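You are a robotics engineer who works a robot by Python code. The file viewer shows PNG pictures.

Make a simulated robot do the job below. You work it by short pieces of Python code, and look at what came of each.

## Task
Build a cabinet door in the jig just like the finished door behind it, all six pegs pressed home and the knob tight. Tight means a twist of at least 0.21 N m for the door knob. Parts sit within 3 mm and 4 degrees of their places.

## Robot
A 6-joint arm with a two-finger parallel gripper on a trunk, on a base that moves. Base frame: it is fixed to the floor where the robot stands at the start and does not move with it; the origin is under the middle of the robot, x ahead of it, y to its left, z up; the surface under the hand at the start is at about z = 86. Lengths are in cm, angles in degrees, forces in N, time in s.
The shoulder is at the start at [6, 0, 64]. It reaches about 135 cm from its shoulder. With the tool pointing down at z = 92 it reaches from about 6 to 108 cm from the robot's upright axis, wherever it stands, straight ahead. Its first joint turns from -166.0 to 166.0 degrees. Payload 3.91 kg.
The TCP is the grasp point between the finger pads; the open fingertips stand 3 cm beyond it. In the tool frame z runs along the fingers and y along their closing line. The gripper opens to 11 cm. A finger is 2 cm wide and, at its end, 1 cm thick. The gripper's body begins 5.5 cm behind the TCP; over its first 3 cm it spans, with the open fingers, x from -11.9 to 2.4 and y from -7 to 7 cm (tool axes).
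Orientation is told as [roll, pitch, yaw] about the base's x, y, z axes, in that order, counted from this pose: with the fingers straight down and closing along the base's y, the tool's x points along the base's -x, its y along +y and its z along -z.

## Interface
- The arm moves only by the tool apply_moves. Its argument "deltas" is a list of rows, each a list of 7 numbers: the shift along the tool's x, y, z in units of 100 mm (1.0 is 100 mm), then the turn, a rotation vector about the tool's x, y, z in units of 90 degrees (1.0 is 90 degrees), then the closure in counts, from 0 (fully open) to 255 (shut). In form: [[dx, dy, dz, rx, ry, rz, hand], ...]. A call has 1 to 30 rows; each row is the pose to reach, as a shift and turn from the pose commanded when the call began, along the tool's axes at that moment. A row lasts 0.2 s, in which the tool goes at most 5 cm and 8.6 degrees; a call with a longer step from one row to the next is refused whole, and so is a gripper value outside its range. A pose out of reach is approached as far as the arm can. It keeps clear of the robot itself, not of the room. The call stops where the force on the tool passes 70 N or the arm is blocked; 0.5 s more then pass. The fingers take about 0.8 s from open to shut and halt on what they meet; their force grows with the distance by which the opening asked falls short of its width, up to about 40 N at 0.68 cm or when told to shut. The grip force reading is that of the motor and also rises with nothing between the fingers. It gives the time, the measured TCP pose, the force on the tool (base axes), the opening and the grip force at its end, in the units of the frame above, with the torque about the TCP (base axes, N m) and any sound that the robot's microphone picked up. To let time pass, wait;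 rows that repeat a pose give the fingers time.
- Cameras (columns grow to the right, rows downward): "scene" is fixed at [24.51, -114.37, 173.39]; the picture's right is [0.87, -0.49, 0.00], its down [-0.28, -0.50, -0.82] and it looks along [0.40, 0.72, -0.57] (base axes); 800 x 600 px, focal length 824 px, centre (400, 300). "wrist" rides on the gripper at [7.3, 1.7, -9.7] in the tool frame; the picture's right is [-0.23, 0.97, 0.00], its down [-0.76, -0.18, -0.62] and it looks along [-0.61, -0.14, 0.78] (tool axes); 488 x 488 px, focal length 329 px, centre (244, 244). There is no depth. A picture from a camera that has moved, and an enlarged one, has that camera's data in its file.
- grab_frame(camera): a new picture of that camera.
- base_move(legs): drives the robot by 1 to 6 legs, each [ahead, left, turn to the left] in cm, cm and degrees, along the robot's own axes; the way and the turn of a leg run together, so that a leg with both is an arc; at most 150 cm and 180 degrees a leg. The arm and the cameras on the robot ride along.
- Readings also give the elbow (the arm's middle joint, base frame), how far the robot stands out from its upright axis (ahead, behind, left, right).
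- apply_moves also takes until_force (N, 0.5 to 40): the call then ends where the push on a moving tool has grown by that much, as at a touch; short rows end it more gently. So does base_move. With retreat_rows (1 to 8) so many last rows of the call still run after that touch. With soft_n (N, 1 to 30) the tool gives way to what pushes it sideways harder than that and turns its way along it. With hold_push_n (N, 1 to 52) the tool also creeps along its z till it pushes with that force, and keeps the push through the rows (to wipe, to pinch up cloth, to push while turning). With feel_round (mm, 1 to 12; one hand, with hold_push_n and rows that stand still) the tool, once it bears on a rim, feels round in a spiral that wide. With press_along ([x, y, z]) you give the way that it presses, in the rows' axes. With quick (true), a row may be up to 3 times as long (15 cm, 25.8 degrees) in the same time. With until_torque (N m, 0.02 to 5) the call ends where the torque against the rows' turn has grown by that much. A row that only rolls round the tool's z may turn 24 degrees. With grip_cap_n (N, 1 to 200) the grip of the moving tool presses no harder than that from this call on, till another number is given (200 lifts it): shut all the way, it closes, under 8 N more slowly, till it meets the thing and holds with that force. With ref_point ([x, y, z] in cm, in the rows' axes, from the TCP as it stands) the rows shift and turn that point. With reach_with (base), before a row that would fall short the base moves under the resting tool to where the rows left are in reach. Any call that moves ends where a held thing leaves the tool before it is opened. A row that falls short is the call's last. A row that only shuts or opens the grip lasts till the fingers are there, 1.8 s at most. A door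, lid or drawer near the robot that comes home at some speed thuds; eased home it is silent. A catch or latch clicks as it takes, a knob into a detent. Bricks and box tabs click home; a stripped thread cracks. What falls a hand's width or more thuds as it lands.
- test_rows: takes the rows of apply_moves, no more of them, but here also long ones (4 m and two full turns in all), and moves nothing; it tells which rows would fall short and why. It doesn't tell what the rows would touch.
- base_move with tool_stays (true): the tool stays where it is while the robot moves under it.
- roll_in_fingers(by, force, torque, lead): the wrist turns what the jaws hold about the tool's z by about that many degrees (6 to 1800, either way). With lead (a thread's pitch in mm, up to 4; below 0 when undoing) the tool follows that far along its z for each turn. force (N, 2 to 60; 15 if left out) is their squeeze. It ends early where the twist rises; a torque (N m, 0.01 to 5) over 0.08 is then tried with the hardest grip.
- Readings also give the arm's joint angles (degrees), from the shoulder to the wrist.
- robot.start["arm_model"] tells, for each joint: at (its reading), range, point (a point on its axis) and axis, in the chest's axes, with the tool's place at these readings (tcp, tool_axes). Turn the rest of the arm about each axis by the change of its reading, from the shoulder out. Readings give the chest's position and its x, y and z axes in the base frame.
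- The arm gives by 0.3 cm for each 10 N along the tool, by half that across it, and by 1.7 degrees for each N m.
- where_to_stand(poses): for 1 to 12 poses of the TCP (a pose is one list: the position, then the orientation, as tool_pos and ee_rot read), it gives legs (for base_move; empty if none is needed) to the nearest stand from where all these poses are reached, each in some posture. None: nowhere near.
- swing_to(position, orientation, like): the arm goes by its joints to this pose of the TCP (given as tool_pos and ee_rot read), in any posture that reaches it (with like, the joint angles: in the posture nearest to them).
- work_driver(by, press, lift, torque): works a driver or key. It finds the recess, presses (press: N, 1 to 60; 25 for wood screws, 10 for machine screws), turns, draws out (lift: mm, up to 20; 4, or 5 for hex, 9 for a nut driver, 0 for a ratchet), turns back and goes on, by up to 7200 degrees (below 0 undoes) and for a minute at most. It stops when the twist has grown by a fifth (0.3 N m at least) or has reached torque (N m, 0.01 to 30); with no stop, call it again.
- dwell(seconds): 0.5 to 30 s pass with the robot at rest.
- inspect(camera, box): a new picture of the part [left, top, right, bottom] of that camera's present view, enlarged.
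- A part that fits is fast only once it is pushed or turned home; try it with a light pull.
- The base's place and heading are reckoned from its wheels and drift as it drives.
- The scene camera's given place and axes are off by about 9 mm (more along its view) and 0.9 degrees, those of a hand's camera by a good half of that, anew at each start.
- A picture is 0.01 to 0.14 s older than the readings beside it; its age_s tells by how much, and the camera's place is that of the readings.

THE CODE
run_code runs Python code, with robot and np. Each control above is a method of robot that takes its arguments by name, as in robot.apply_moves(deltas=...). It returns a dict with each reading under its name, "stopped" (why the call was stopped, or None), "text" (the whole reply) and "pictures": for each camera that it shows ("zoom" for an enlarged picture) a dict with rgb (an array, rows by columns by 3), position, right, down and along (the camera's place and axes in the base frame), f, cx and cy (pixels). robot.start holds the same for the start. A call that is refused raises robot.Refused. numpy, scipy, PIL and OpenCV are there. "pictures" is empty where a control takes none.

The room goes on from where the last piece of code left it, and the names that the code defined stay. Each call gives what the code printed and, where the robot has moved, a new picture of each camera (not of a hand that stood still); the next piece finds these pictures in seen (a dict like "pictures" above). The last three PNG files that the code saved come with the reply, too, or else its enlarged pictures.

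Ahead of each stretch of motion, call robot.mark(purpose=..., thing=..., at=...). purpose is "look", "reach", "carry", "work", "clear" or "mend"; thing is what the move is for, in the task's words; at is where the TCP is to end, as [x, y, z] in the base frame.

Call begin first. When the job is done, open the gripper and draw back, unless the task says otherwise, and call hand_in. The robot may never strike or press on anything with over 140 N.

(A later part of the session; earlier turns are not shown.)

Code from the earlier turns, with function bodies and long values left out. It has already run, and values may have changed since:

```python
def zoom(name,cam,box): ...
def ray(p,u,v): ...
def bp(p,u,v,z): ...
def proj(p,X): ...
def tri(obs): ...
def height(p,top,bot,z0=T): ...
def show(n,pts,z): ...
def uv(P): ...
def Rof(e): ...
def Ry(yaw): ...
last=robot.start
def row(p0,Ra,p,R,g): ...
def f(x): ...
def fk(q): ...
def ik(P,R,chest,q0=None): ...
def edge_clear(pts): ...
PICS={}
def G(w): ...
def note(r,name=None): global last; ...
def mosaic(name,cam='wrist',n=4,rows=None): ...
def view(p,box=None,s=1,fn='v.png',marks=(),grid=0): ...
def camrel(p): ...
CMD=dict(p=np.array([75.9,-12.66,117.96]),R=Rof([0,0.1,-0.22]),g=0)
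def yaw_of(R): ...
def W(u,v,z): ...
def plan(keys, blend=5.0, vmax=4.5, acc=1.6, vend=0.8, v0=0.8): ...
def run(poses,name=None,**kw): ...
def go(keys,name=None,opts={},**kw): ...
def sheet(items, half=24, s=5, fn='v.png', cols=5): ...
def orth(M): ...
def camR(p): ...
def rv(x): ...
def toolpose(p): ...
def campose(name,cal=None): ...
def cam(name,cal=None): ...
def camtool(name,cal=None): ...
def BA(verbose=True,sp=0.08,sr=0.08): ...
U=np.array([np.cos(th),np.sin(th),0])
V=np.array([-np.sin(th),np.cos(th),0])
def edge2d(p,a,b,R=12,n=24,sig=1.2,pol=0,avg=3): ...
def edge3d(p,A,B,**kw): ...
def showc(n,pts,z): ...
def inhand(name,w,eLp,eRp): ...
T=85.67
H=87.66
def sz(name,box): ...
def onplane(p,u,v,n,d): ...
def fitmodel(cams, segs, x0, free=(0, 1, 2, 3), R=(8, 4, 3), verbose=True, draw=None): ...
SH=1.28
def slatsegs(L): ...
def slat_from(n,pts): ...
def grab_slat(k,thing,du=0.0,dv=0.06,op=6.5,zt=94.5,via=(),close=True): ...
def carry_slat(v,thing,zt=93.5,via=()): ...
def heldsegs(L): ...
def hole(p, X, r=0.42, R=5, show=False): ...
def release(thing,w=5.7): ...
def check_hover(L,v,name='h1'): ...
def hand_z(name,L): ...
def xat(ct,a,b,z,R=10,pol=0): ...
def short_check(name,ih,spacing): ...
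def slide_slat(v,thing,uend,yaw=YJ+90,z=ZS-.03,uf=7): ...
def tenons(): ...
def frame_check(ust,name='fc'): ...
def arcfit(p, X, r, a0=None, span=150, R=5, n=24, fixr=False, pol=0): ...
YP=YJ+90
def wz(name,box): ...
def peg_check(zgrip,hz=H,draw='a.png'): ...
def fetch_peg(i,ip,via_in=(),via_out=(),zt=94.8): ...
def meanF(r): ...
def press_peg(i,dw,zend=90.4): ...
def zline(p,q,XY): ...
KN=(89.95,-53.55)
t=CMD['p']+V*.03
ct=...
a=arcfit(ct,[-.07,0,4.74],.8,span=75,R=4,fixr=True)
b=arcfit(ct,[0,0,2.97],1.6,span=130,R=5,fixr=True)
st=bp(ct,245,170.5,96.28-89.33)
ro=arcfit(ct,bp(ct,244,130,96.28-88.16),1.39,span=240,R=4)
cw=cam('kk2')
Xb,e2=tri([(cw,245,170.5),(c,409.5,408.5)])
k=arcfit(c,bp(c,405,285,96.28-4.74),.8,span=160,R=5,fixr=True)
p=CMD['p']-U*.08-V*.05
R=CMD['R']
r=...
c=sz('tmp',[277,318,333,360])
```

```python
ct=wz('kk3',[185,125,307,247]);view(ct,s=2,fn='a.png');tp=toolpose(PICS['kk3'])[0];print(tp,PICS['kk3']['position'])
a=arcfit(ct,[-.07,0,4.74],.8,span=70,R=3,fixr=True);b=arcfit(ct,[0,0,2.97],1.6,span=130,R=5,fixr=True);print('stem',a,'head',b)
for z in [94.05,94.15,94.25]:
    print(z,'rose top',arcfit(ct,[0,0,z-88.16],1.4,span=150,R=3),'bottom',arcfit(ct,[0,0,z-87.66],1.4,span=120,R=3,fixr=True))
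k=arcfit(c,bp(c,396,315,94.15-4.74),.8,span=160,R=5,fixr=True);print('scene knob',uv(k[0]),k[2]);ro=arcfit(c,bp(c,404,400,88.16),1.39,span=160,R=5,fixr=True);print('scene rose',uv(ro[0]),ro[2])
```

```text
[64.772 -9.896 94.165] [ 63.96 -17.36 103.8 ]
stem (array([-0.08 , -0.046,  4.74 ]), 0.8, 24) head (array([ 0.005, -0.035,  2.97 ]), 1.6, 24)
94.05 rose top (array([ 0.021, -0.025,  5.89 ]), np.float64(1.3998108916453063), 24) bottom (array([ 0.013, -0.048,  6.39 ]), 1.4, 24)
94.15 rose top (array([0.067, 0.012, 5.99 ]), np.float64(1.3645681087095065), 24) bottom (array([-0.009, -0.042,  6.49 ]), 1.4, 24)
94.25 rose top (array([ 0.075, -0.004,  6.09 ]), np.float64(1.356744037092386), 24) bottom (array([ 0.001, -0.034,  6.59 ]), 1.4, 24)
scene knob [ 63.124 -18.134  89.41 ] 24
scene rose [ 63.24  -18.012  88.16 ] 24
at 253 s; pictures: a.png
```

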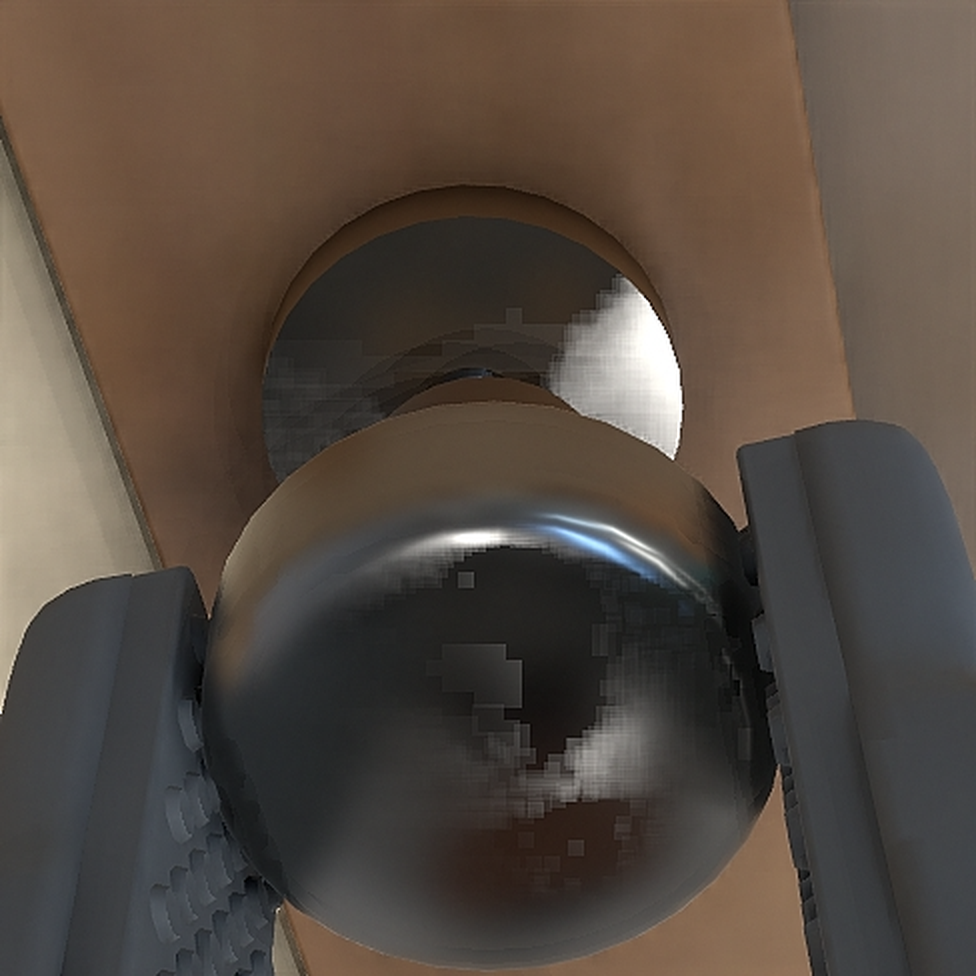

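```python
robot.mark(purpose='work',thing='door knob',at=[float(p[0]),float(p[1]),93.0])
angs=[0,0,8,24,46,68,90,112,134,156,178,200,220,234,240]
r=note(robot.apply_moves(deltas=[[0,0,0,0,0,a/90,255] for a in angs],hold_push_n=5,until_torque=0.15));print(r['text'])
c=sz('tmp',[277,318,333,360])
```

```text
t 257.4 pos [64.73 -9.91 93.19] uv [ 63.027 -17.769] rot [0.2, -0.1, -143.1] F [-5.1, -0.4, 3.1] M [-0.17, 0.12, 0.02] w 3.0 gf 39.8  
    ["joints allow a turn about the tool's z of: [10.0, -330.0]"]
clock: 257.4
tool_pos: [64.73, -9.91, 93.19]
ee_rot: [0.2, -0.1, -143.1]
contact_force: [-5.1, -0.4, 3.1]
moment: [-0.17, 0.12, 0.02]
width: 3.0
grip_force: 39.8
joint angles: [-14.5, -8.7, 0.0, 113.3, -0.2, 75.3, 157.4]
elbow: [12.06, -23.22, 123.11]
joints allow a turn about the tool's z of: [10.0, -330.0]
robot x, y, heading: [10.17, -22.16, -0.3]
stands out: [63.8, 30.5, 30.5, 30.5]
chest position: [16.41, -22.04, 63.86]
chest axes: [[1.0, -0.0039, -0.0016], [0.0039, 1.0, -0.0003], [0.0016, 0.0003, 1.0]]
at 257 s; pictures: scene, wrist, 483_zoom.png
```

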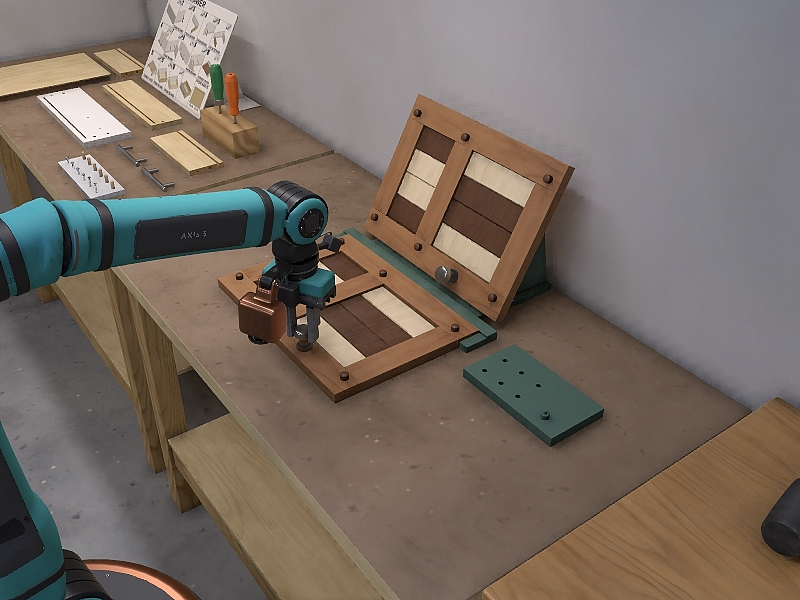

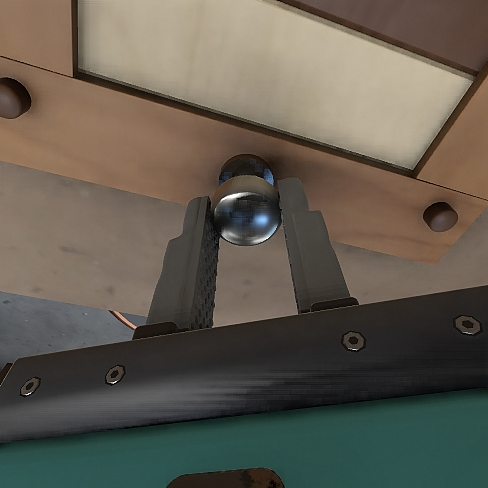

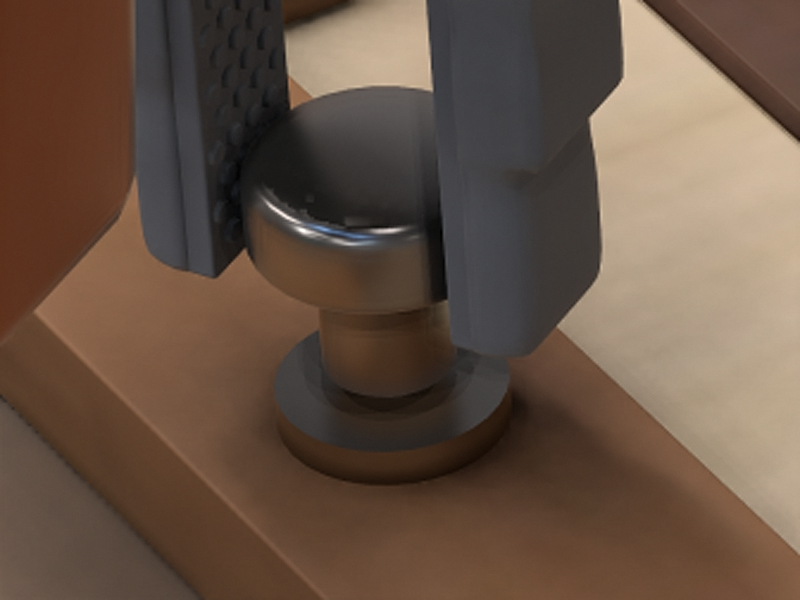

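```python
def door_check(which=range(6),show=True):
    P=[(87.15,-28.85),(87.15,-6.89),(87.15,8.09),(64.26,-28.85),(64.26,-6.9),(64.25,8.06)];out={}
    for i in which:
        q=proj(cam('S0'),W(*P[i],H));c=sz('pg%d'%i,[int(q[0]-32),int(q[1]-26),int(q[0]+32),int(q[1]+22)])
        best=max([arcfit(c,W(P[i][0]+a,P[i][1]+b,H),.72,span=160,R=5,fixr=True) for a in(-.2,0,.2) for b in(-.25,0,.25)],key=lambda k:k[2])
        out[i]=uv(best[0])[:2];print(i,out[i],'off',out[i]-P[i],best[2])
    if show: sheet([(PICS['pg%d'%i],*proj(cam('pg%d'%i),W(*out[i],H)),str(i)) for i in which],half=180,s=1,cols=3,fn='a.png')
    return out
o=door_check([0,1,2,3,5])
```

```text
0 [ 87.132 -28.909] off [-0.018 -0.059] 24
1 [87.125 -6.964] off [-0.025 -0.074] 24
2 [87.141  8.002] off [-0.009 -0.088] 19
3 [ 64.222 -28.712] off [-0.038  0.138] 24
5 [64.219  8.214] off [-0.031  0.154] 24
at 257 s; pictures: a.png
```

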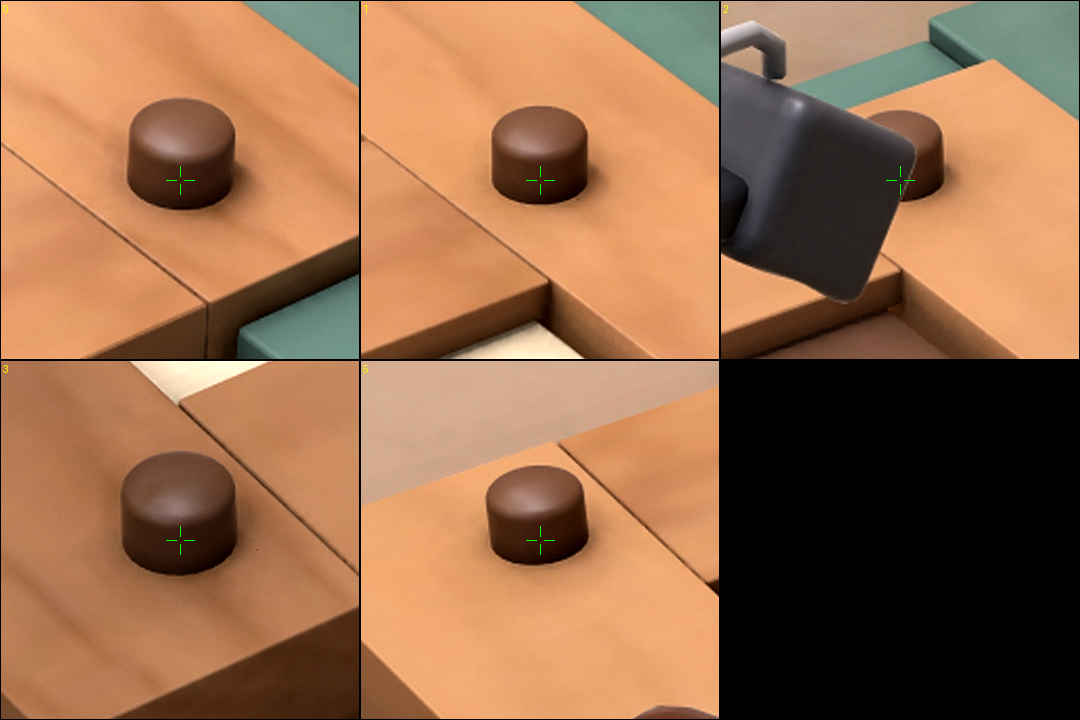

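```python
CMD['p']=np.array([p[0],p[1],93.08]);CMD['R']=Ry(YP-240);CMD['g']=255
t=CMD['p']-U*.10-V*.25+[0,0,.05]
robot.mark(purpose='mend',thing='door frame',at=list(t))
r=run([((CMD['p']+t)/2,CMD['R'],255),(t,CMD['R'],255),(t,CMD['R'],255),(t,CMD['R'],255)])
o=door_check([0,1,3,5],show=False)
ct=wz('kk4',[185,125,307,247])
```

```text
t 258.3 pos [ 64.69 -10.    93.39] uv [ 62.977 -17.853] rot [0.1, 0.3, -143.2] F [-4.0, 3.5, 2.9] M [-0.06, -0.02, 0.01] w 3.0 gf 39.9  
    ['mean force: [-3.54, 2.9, 2.7]', "joints allow a turn about the tool's z of: [10.0, -330.0]"]
    meas-cmd [-0.073  0.24   0.26 ] rows 4
0 [ 87.131 -28.908] off [-0.019 -0.058] 24
1 [87.125 -6.965] off [-0.025 -0.075] 24
3 [ 64.257 -28.869] off [-0.003 -0.019] 24
5 [64.245  8.059] off [-0.005 -0.001] 24
at 258 s; pictures: scene, wrist, 493_zoom.png, 494_zoom.png, 495_zoom.png
```

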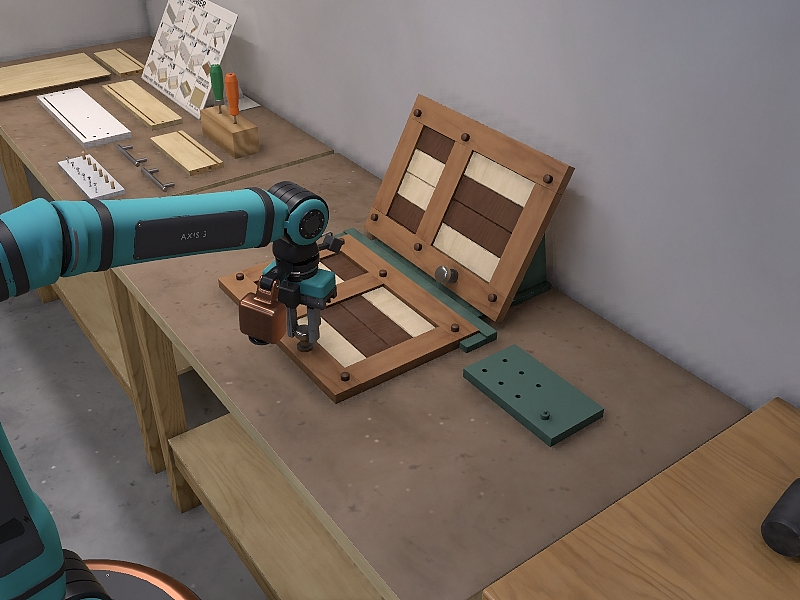

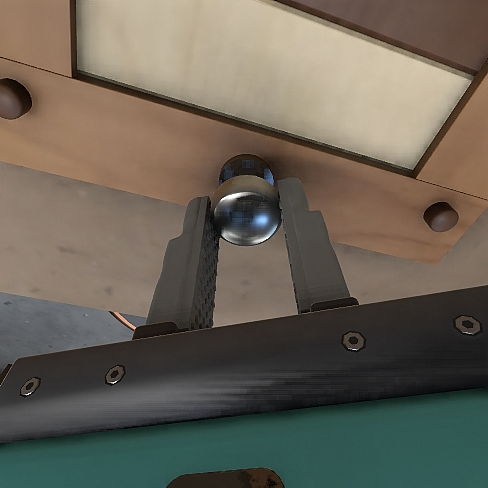

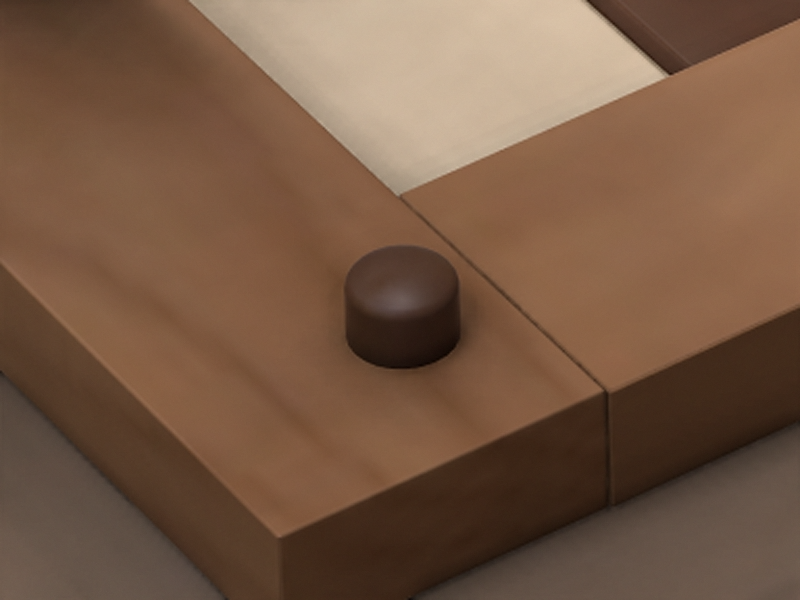

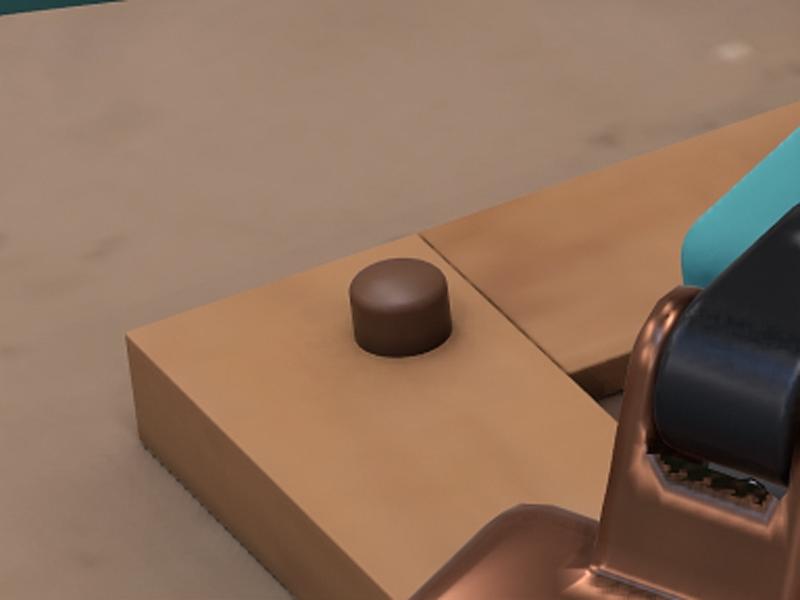

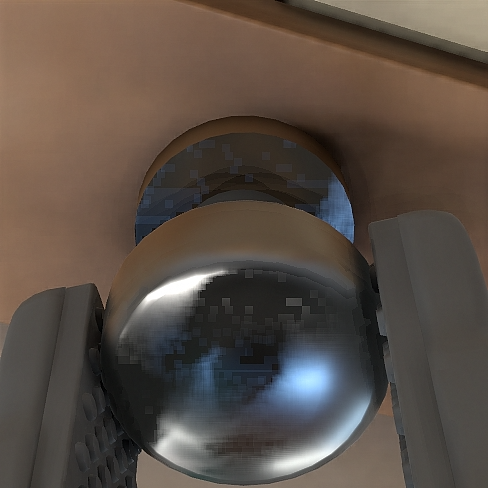

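```python
t=CMD['p']+U*.05+V*.2;t[2]=93.15;g=G(3.9)
robot.mark(purpose='work',thing='door knob',at=list(t))
p0=CMD['p'].copy();y0=YP-240
run([(p0-U*.05+V*.06,CMD['R'],g)])
angs=[10,32,55,78,101,124,147,165,176]
r=run([(t,Ry(y0+a),g) for a in angs])
ct=wz('kk5',[185,135,307,257]);view(ct,s=2,fn='a.png')
for z in [2.8,2.95,3.1]: print(z,arcfit(ct,[-.15,0,z],1.6,span=130,R=7))
c=sz('tmp',[277,318,333,360]);view(c,fn='b.png')
```

```text
t 259.3 pos [64.59 -9.98 93.13] uv [ 62.88  -17.821] rot [0.2, 0.1, -143.0] F [-0.2, -0.2, -0.9] M [0.02, 0.0, -0.01] w 3.94 gf 0.1  
    ["joints allow a turn about the tool's z of: [10.0, -330.0]"]
    meas-cmd [-0.116  0.206  0.   ] rows 1
t 261.8 pos [64.73 -9.82 93.15] uv [ 63.038 -17.679] rot [-0.2, -0.1, 33.1] F [-0.5, 0.8, -0.2] M [-0.01, 0.03, -0.04] w 3.94 gf 0.1  
    ["joints allow a turn about the tool's z of: [190.0, -150.0]"]
    meas-cmd [-0.058  0.215  0.   ] rows 9
2.8 (array([0.053, 0.055, 2.8  ]), np.float64(1.3634835730243196), 19)
2.95 (array([-0.202,  0.06 ,  2.95 ]), np.float64(1.559995201097827), 17)
3.1 (array([-0.15 , -0.035,  3.1  ]), np.float64(1.573534824248435), 19)
at 262 s; pictures: scene, wrist, a.png, b.png
```

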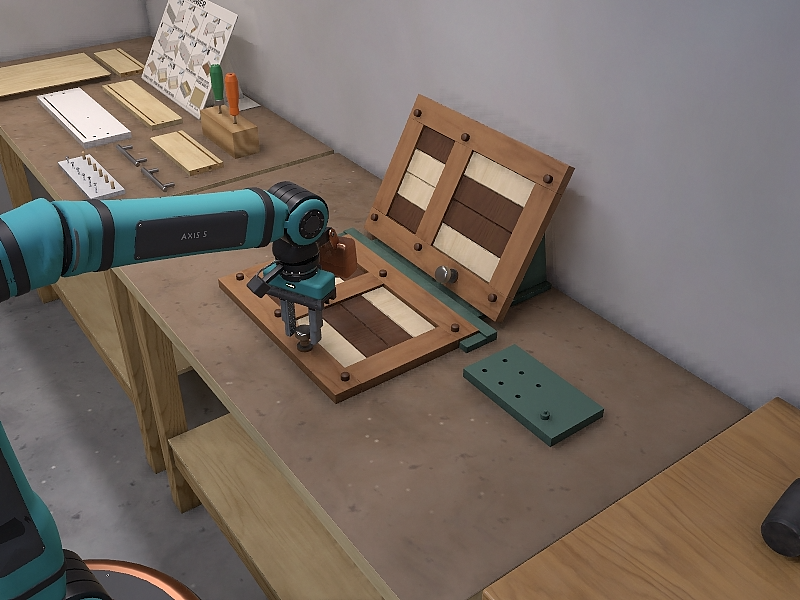

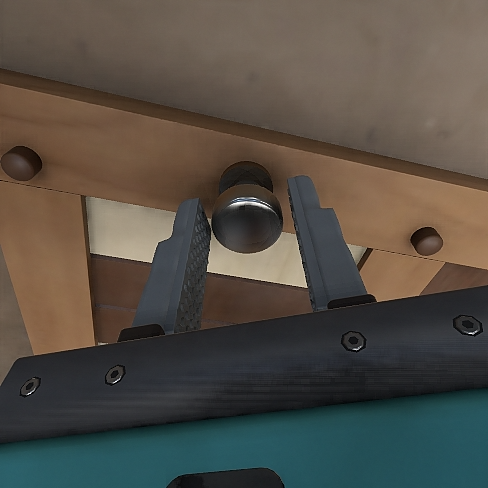

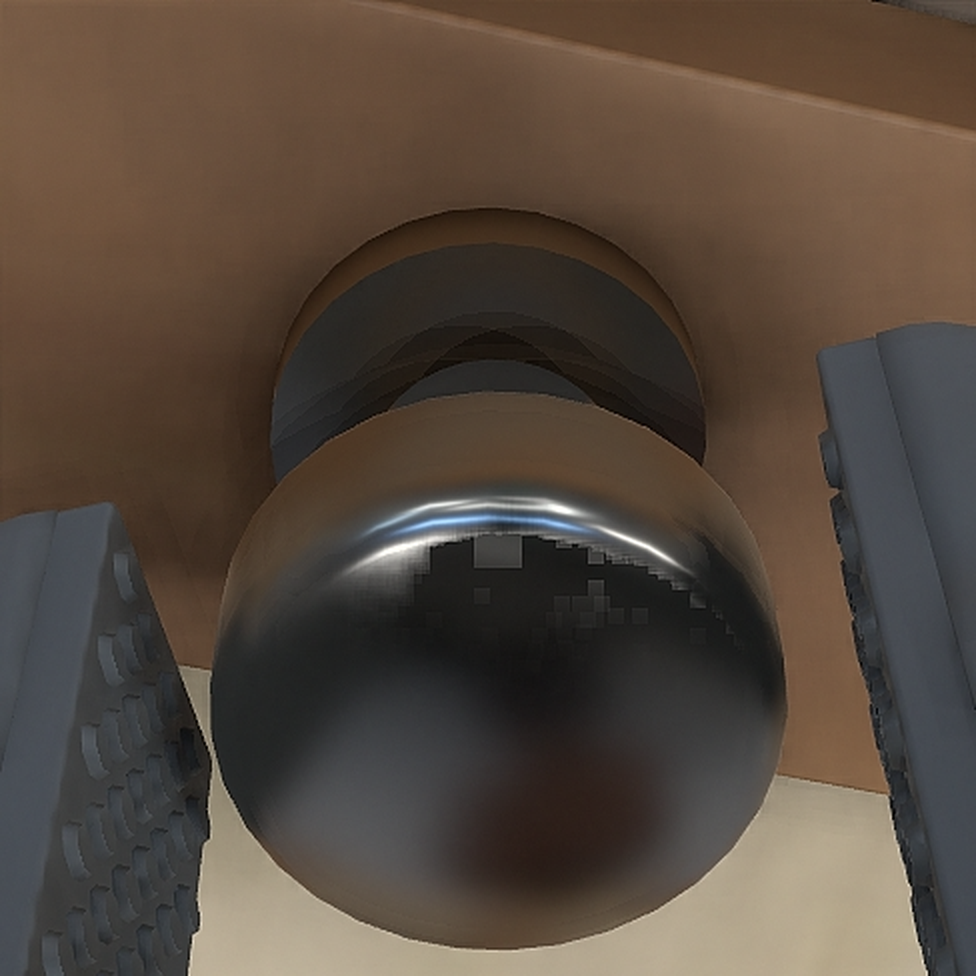

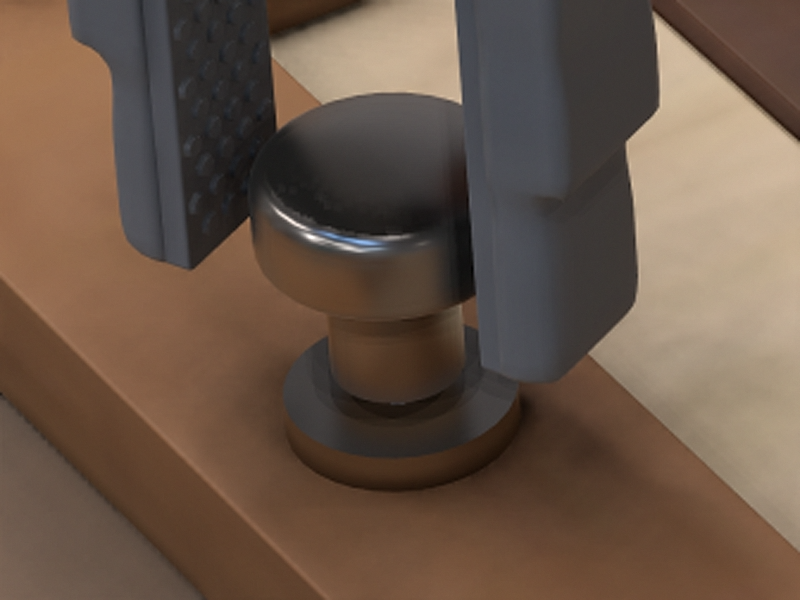

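```python
t=CMD['p']+.14*np.array([np.cos(np.radians(33)),np.sin(np.radians(33)),0])
robot.mark(purpose='work',thing='door knob',at=[float(t[0]),float(t[1]),92.9])
run([(t,CMD['R'],G(3.5))])
r=note(robot.roll_in_fingers(by=1800,force=15,torque=0.3,lead=0.8));print(r['text'])
c=sz('tmp',[277,318,333,360]);view(c,fn='b.png')
ct=wz('kk6',[185,135,307,257]);view(ct,s=1.5,fn='a.png')
```

```text
t 262.6 pos [64.71 -9.84 93.15] uv [ 63.016 -17.697] rot [-0.3, 0.1, 33.2] F [0.0, 0.0, 0.3] M [0.0, 0.01, 0.02] w 3.51 gf 0.1  
    ["joints allow a turn about the tool's z of: [190.0, -150.0]"]
    meas-cmd [-0.196  0.119  0.   ] rows 1
t 326.2 pos [64.89 -9.85 93.01] uv [ 63.194 -17.729] rot [0.3, -0.3, -137.2] F [0.6, 0.4, 0.0] M [0.01, 0.02, 0.03] w 4.82 gf 0.0  
    ['mean force: [-0.13, 0.18, -0.46]', 'fingers rolled: 1070.0', 'strokes: 7']
clock: 326.2
tool_pos: [64.89, -9.85, 93.01]
ee_rot: [0.3, -0.3, -137.2]
contact_force: [0.6, 0.4, 0.0]
mean force: [-0.13, 0.18, -0.46]
moment: [0.01, 0.02, 0.03]
width: 4.82
grip_force: 0.0
joint angles: [-14.5, -8.5, 0.0, 113.5, -0.4, 74.9, 151.6]
elbow: [12.21, -23.01, 123.38]
robot x, y, heading: [10.18, -22.17, -0.3]
stands out: [63.7, 30.5, 30.5, 30.5]
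chest position: [16.45, -22.04, 63.85]
chest axes: [[1.0, -0.004, -0.0022], [0.004, 1.0, -0.0003], [0.0022, 0.0003, 1.0]]
fingers rolled: 1070.0
strokes: 7
at 326 s; pictures: scene, wrist, b.png, a.png
```

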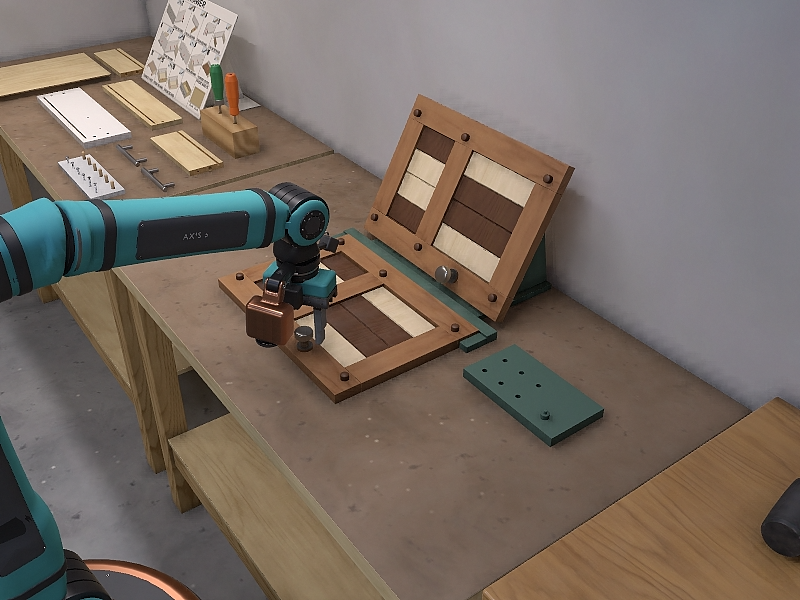

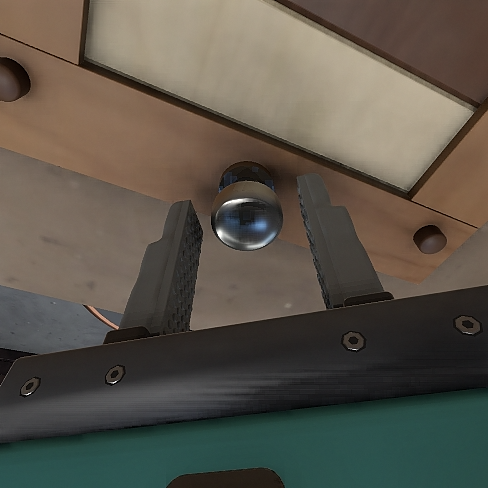

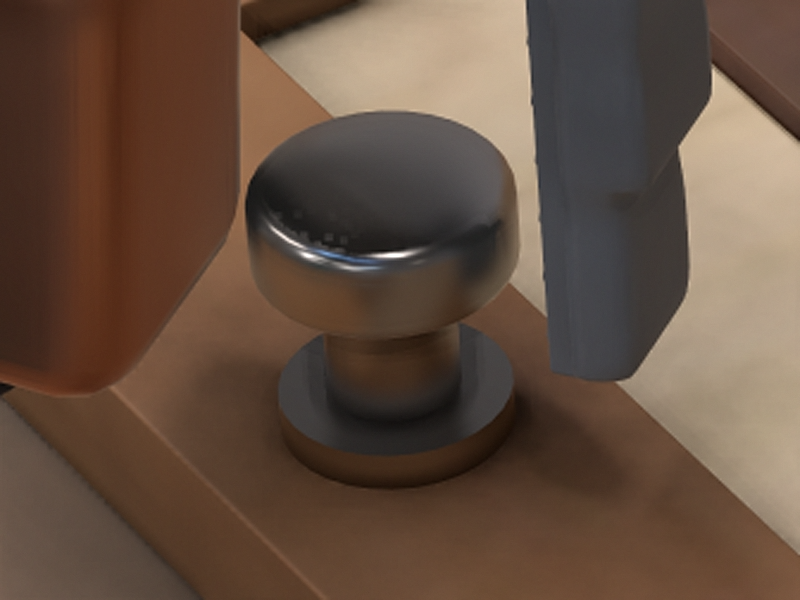

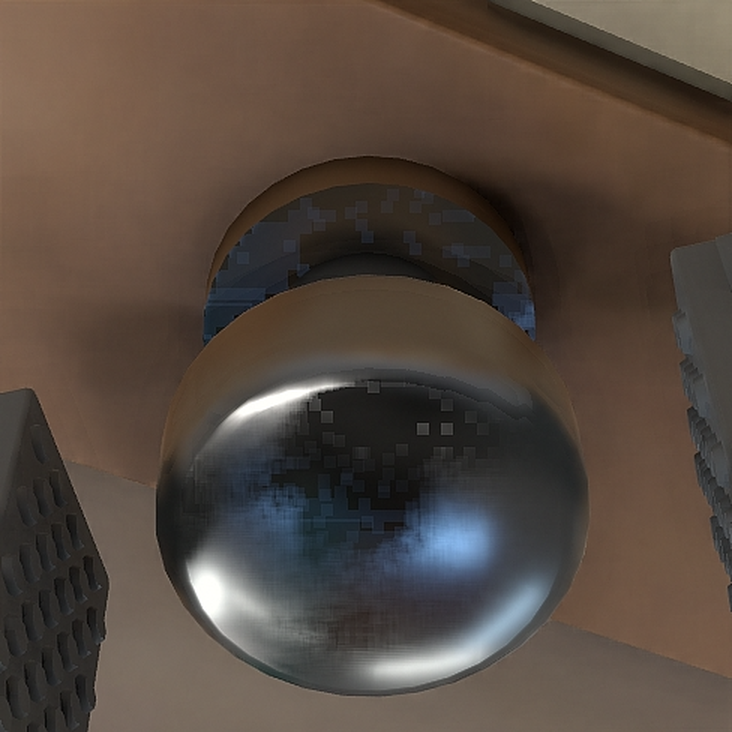

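```python
robot.mark(purpose='work',thing='door knob',at=[64.85,-9.88,92.9])
r=note(robot.roll_in_fingers(by=1080,force=15,torque=0.3,lead=0.8));print(r['text'])
c=sz('tmp',[277,318,333,360]);view(c,fn='b.png')
```

```text
t 359.8 pos [64.88 -9.76 92.83] uv [ 63.195 -17.638] rot [-0.4, 0.0, 14.0] F [0.5, 0.3, -0.2] M [0.02, 0.0, 0.02] w 4.72 gf 0.1 STOP the twist at the wrist rose to the torque asked for
    ['mean force: [0.42, -0.25, 0.09]', 'fingers rolled: 207.0', 'strokes: 4', 'stopped: the twist at the wrist rose to the torque asked for']
clock: 359.8
tool_pos: [64.88, -9.76, 92.83]
ee_rot: [-0.4, 0.0, 14.0]
contact_force: [0.5, 0.3, -0.2]
mean force: [0.42, -0.25, 0.09]
moment: [0.02, 0.0, 0.02]
width: 4.72
grip_force: 0.1
joint angles: [-14.6, -8.4, 0.0, 113.6, -0.5, 74.7, 0.5]
elbow: [12.21, -23.01, 123.38]
robot x, y, heading: [10.18, -22.17, -0.3]
stands out: [67.8, 30.5, 30.5, 30.5]
chest position: [16.45, -22.04, 63.85]
chest axes: [[1.0, -0.004, -0.0023], [0.004, 1.0, -0.0003], [0.0023, 0.0003, 1.0]]
fingers rolled: 207.0
strokes: 4
stopped: the twist at the wrist rose to the torque asked for
at 360 s; pictures: scene, wrist, b.png
```

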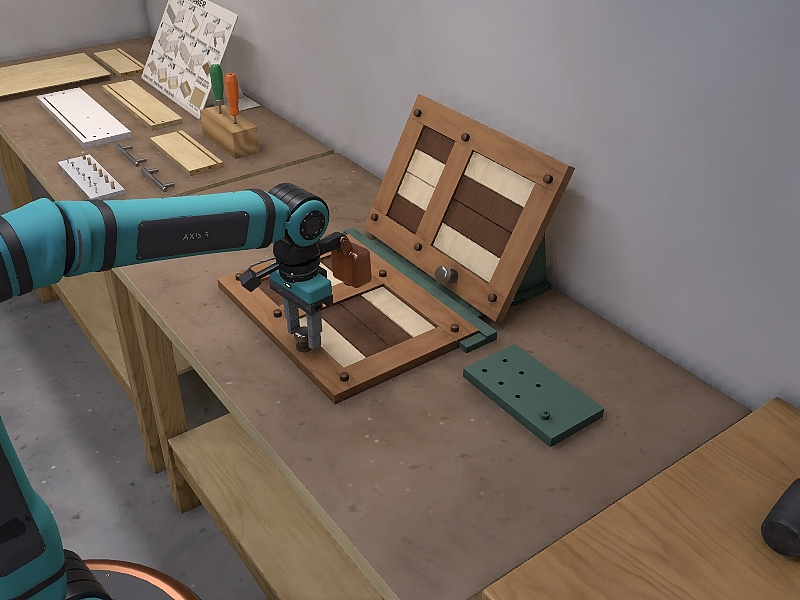

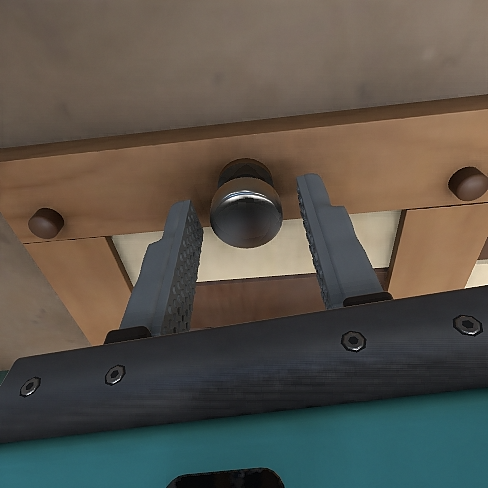

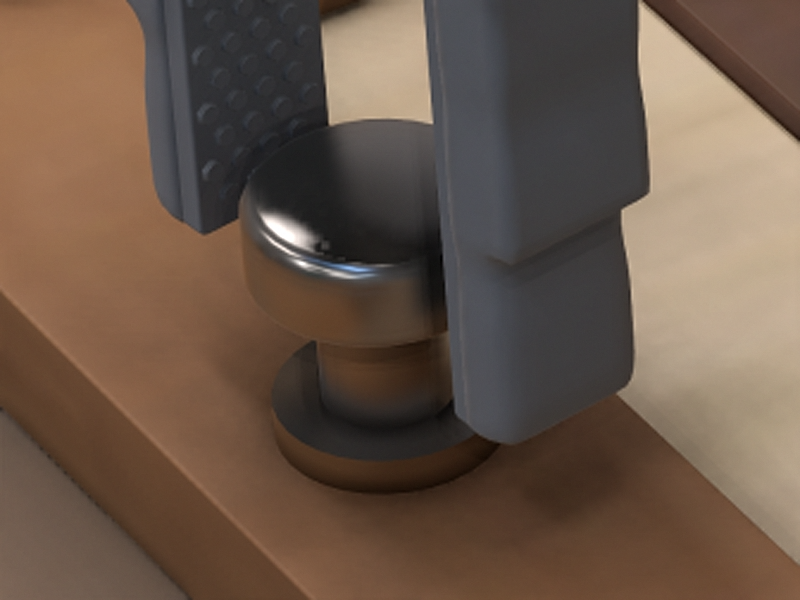

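```python
o=door_check([0,1,2,3,4,5])
c=sz('jR',[415,295,515,370]);view(c,fn='b.png')
```

```text
0 [ 87.059 -28.906] off [-0.091 -0.056] 24
1 [87.093 -6.961] off [-0.057 -0.071] 24
2 [87.12   7.952] off [-0.03  -0.138] 16
3 [ 64.104 -28.842] off [-0.156  0.008] 24
4 [64.103 -6.897] off [-0.157  0.003] 24
5 [64.097  8.08 ] off [-0.153  0.02 ] 18
at 360 s; pictures: a.png, b.png
```

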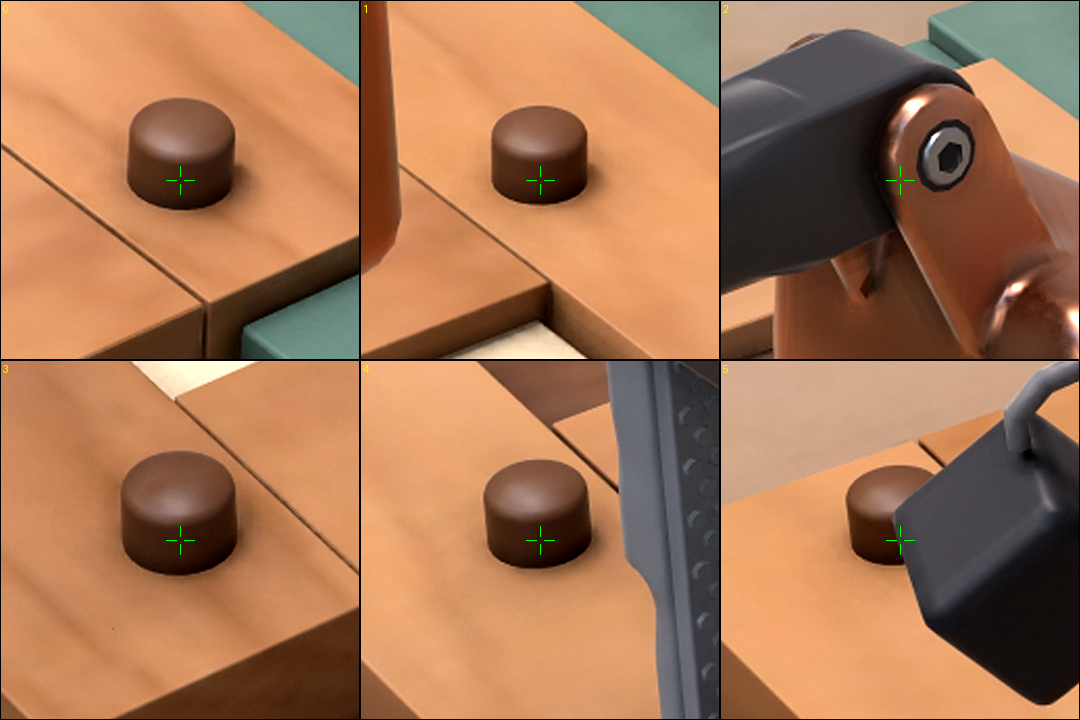

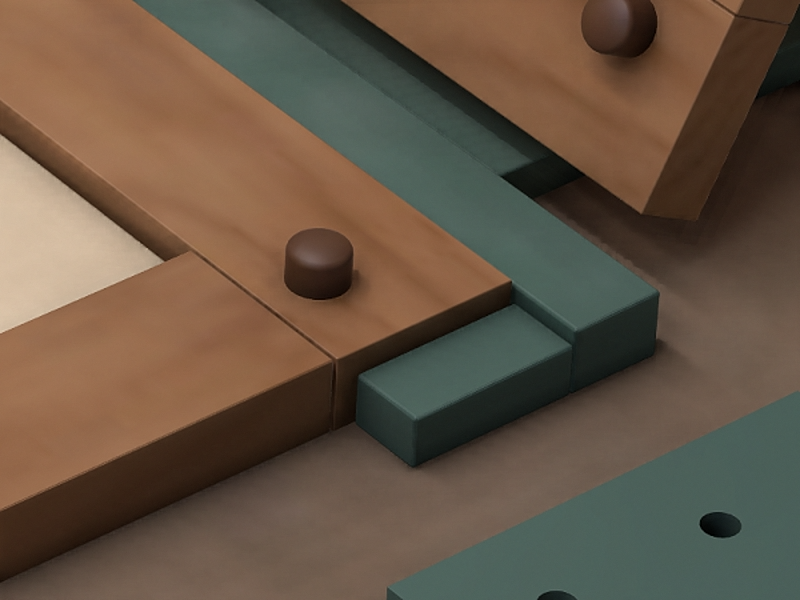

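```python
m=mosaic('fin',rows=[0,1,2]);view(m,[0,400,1952,1400],.6,'a.png')
c=sz('fin1',[290,270,450,390]);view(c,fn='b.png')
# seams of the wide panel, from the scene camera
for nm,u0 in [('far slat near edge',80.85),('seam 2',75.9),('near slat far edge',70.6)]:
    e=edge3d(c,W(u0,-19,T+SH),W(u0,-23.5,T+SH),R=9,n=10);P=uv(np.array([bp(c,*k,T+SH) for k in e]));print(nm,P[:,0].mean().round(2),np.degrees(np.polyfit(P[:,1],P[:,0],1)[0]).round(2))
```

```text
far slat near edge 80.49 -0.09
seam 2 75.59 0.16
near slat far edge 70.56 0.08
at 360 s; pictures: a.png, b.png
```

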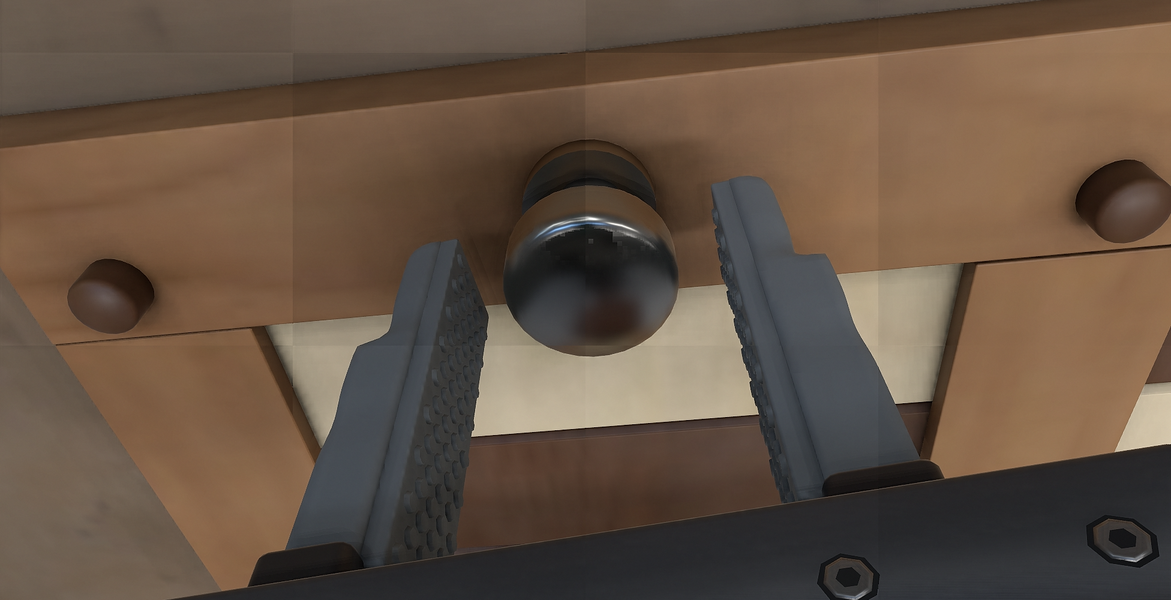

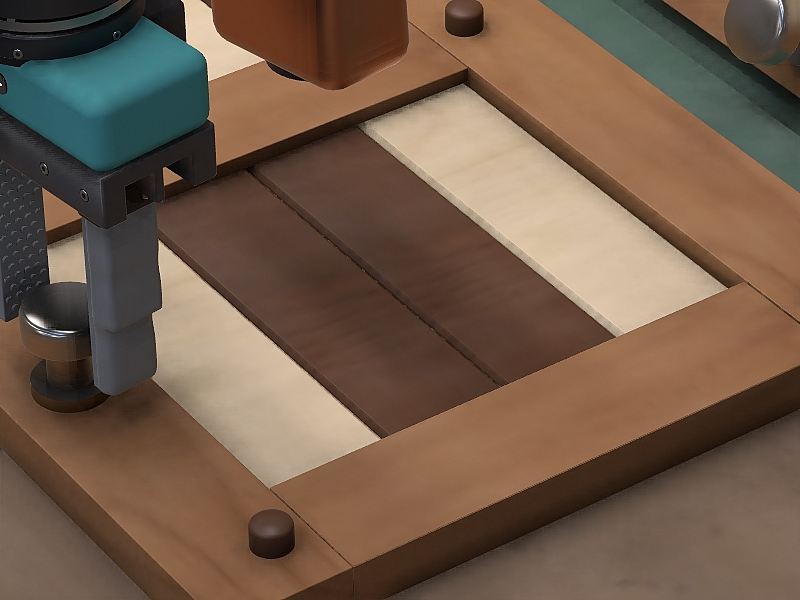

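```python
CMD['p']=np.array(last['tool_pos']);CMD['R']=Ry(14.0);CMD['g']=G(4.72)
robot.mark(purpose='clear',thing='finished cabinet door',at=[57,-10,113])
r=go([(CMD['p']+[0,0,9],None,G(7.5)),([57,-10,113],None,0)],blend=[4.5],v0=.7,acc=1.2)
o=door_check(show=False)
c=sz('fin2',[205,205,505,430]);view(c,fn='a.png')
c=sz('fin3',[275,320,335,365]);view(c,fn='b.png')
m=mosaic('fin4',rows=[0,1,2]);view(m,[0,0,1952,1464],.55,'c.png')
```

```text
t 362.0 pos [ 57.02  -9.84 113.03] uv [ 55.384 -16.754] rot [-0.5, -0.1, 14.1] F [-0.8, -0.1, -1.0] M [0.02, 0.0, 0.0] w 10.86 gf 0.0  
    ["joints allow a turn about the tool's z of: [170.0, -170.0]"]
    meas-cmd [0.02 0.16 0.03] rows 9
0 [ 87.061 -28.906] off [-0.089 -0.056] 24
1 [87.092 -6.961] off [-0.058 -0.071] 24
2 [87.112  8.004] off [-0.038 -0.086] 24
3 [ 64.105 -28.841] off [-0.155  0.009] 24
4 [64.103 -6.897] off [-0.157  0.003] 24
5 [64.107  8.066] off [-0.143  0.006] 24
at 362 s; pictures: scene, wrist, a.png, b.png, c.png
```

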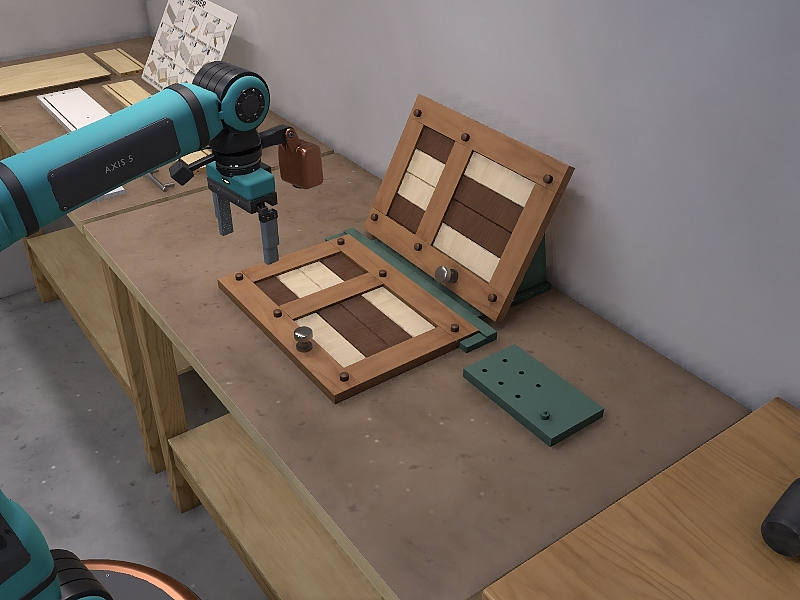

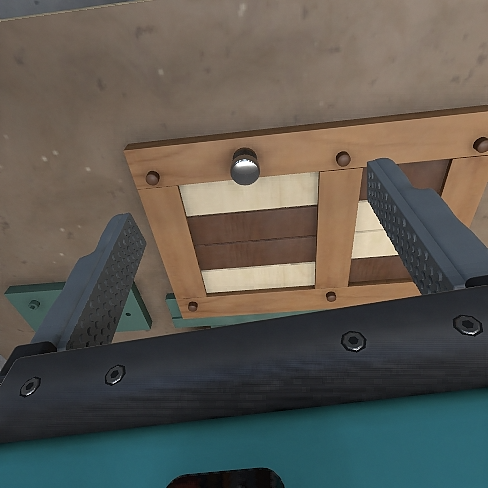

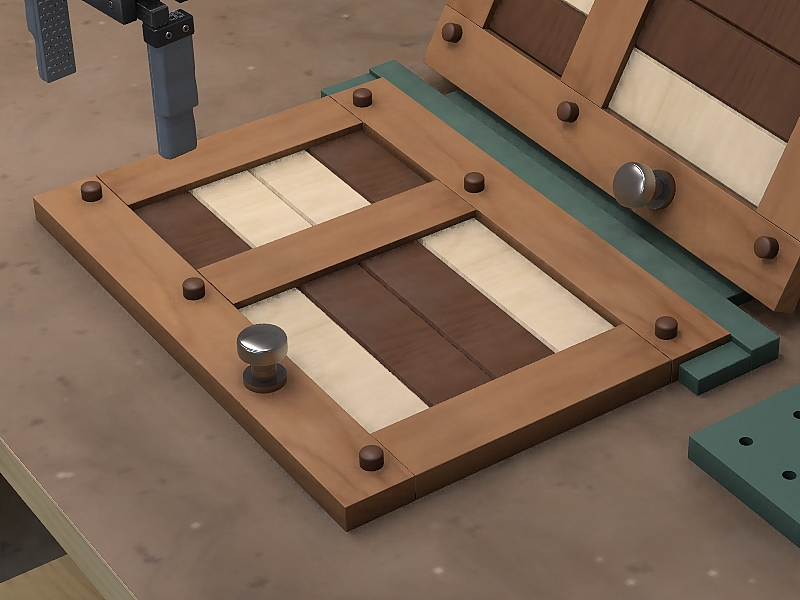

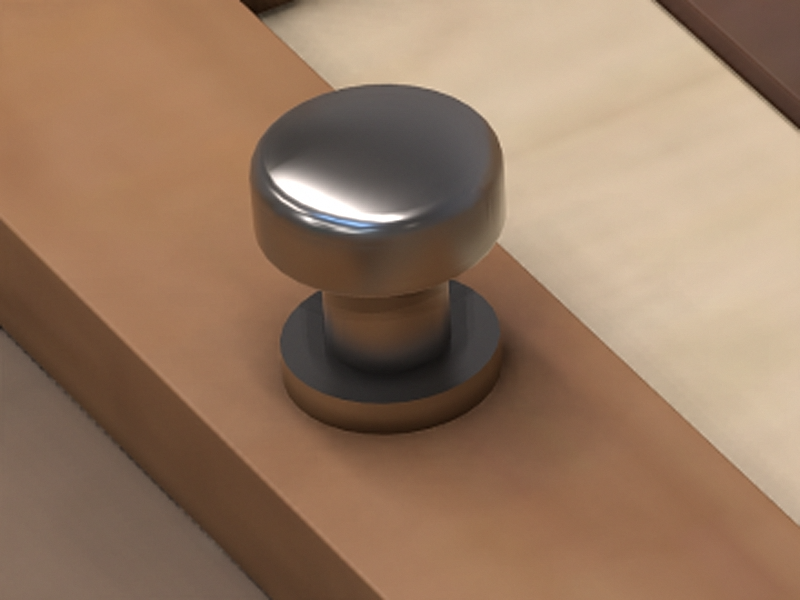

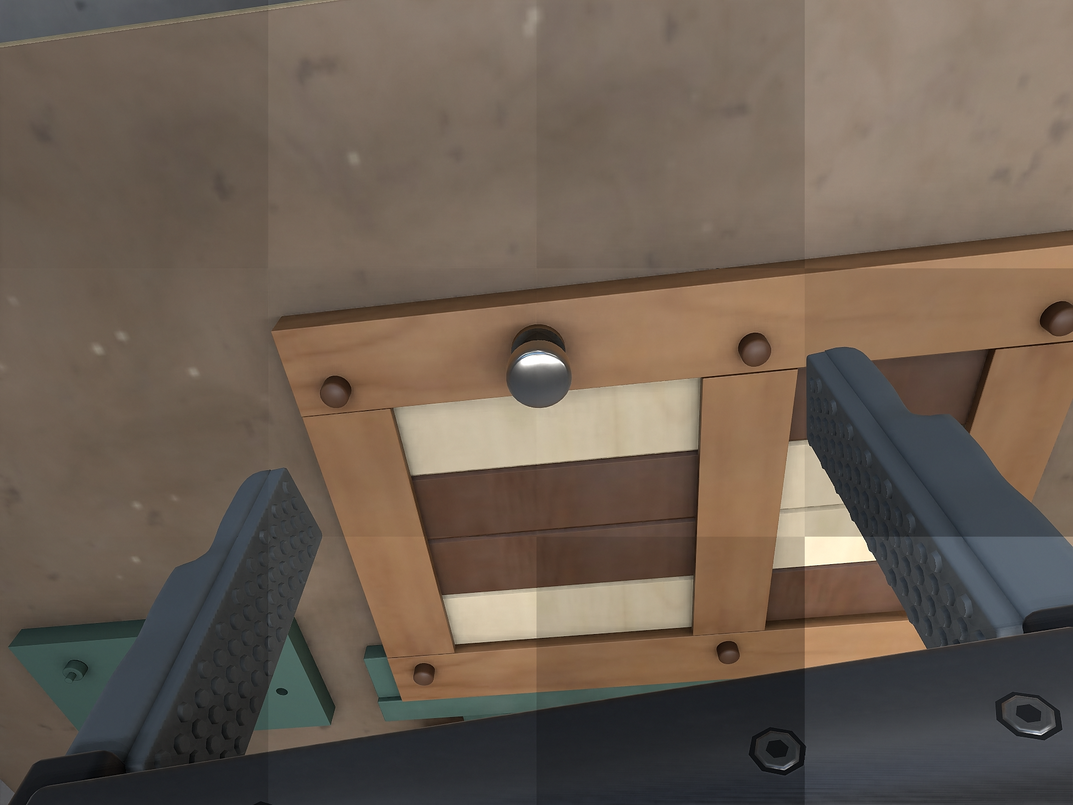

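Request:
hand_in()

```text
Handed in.
```

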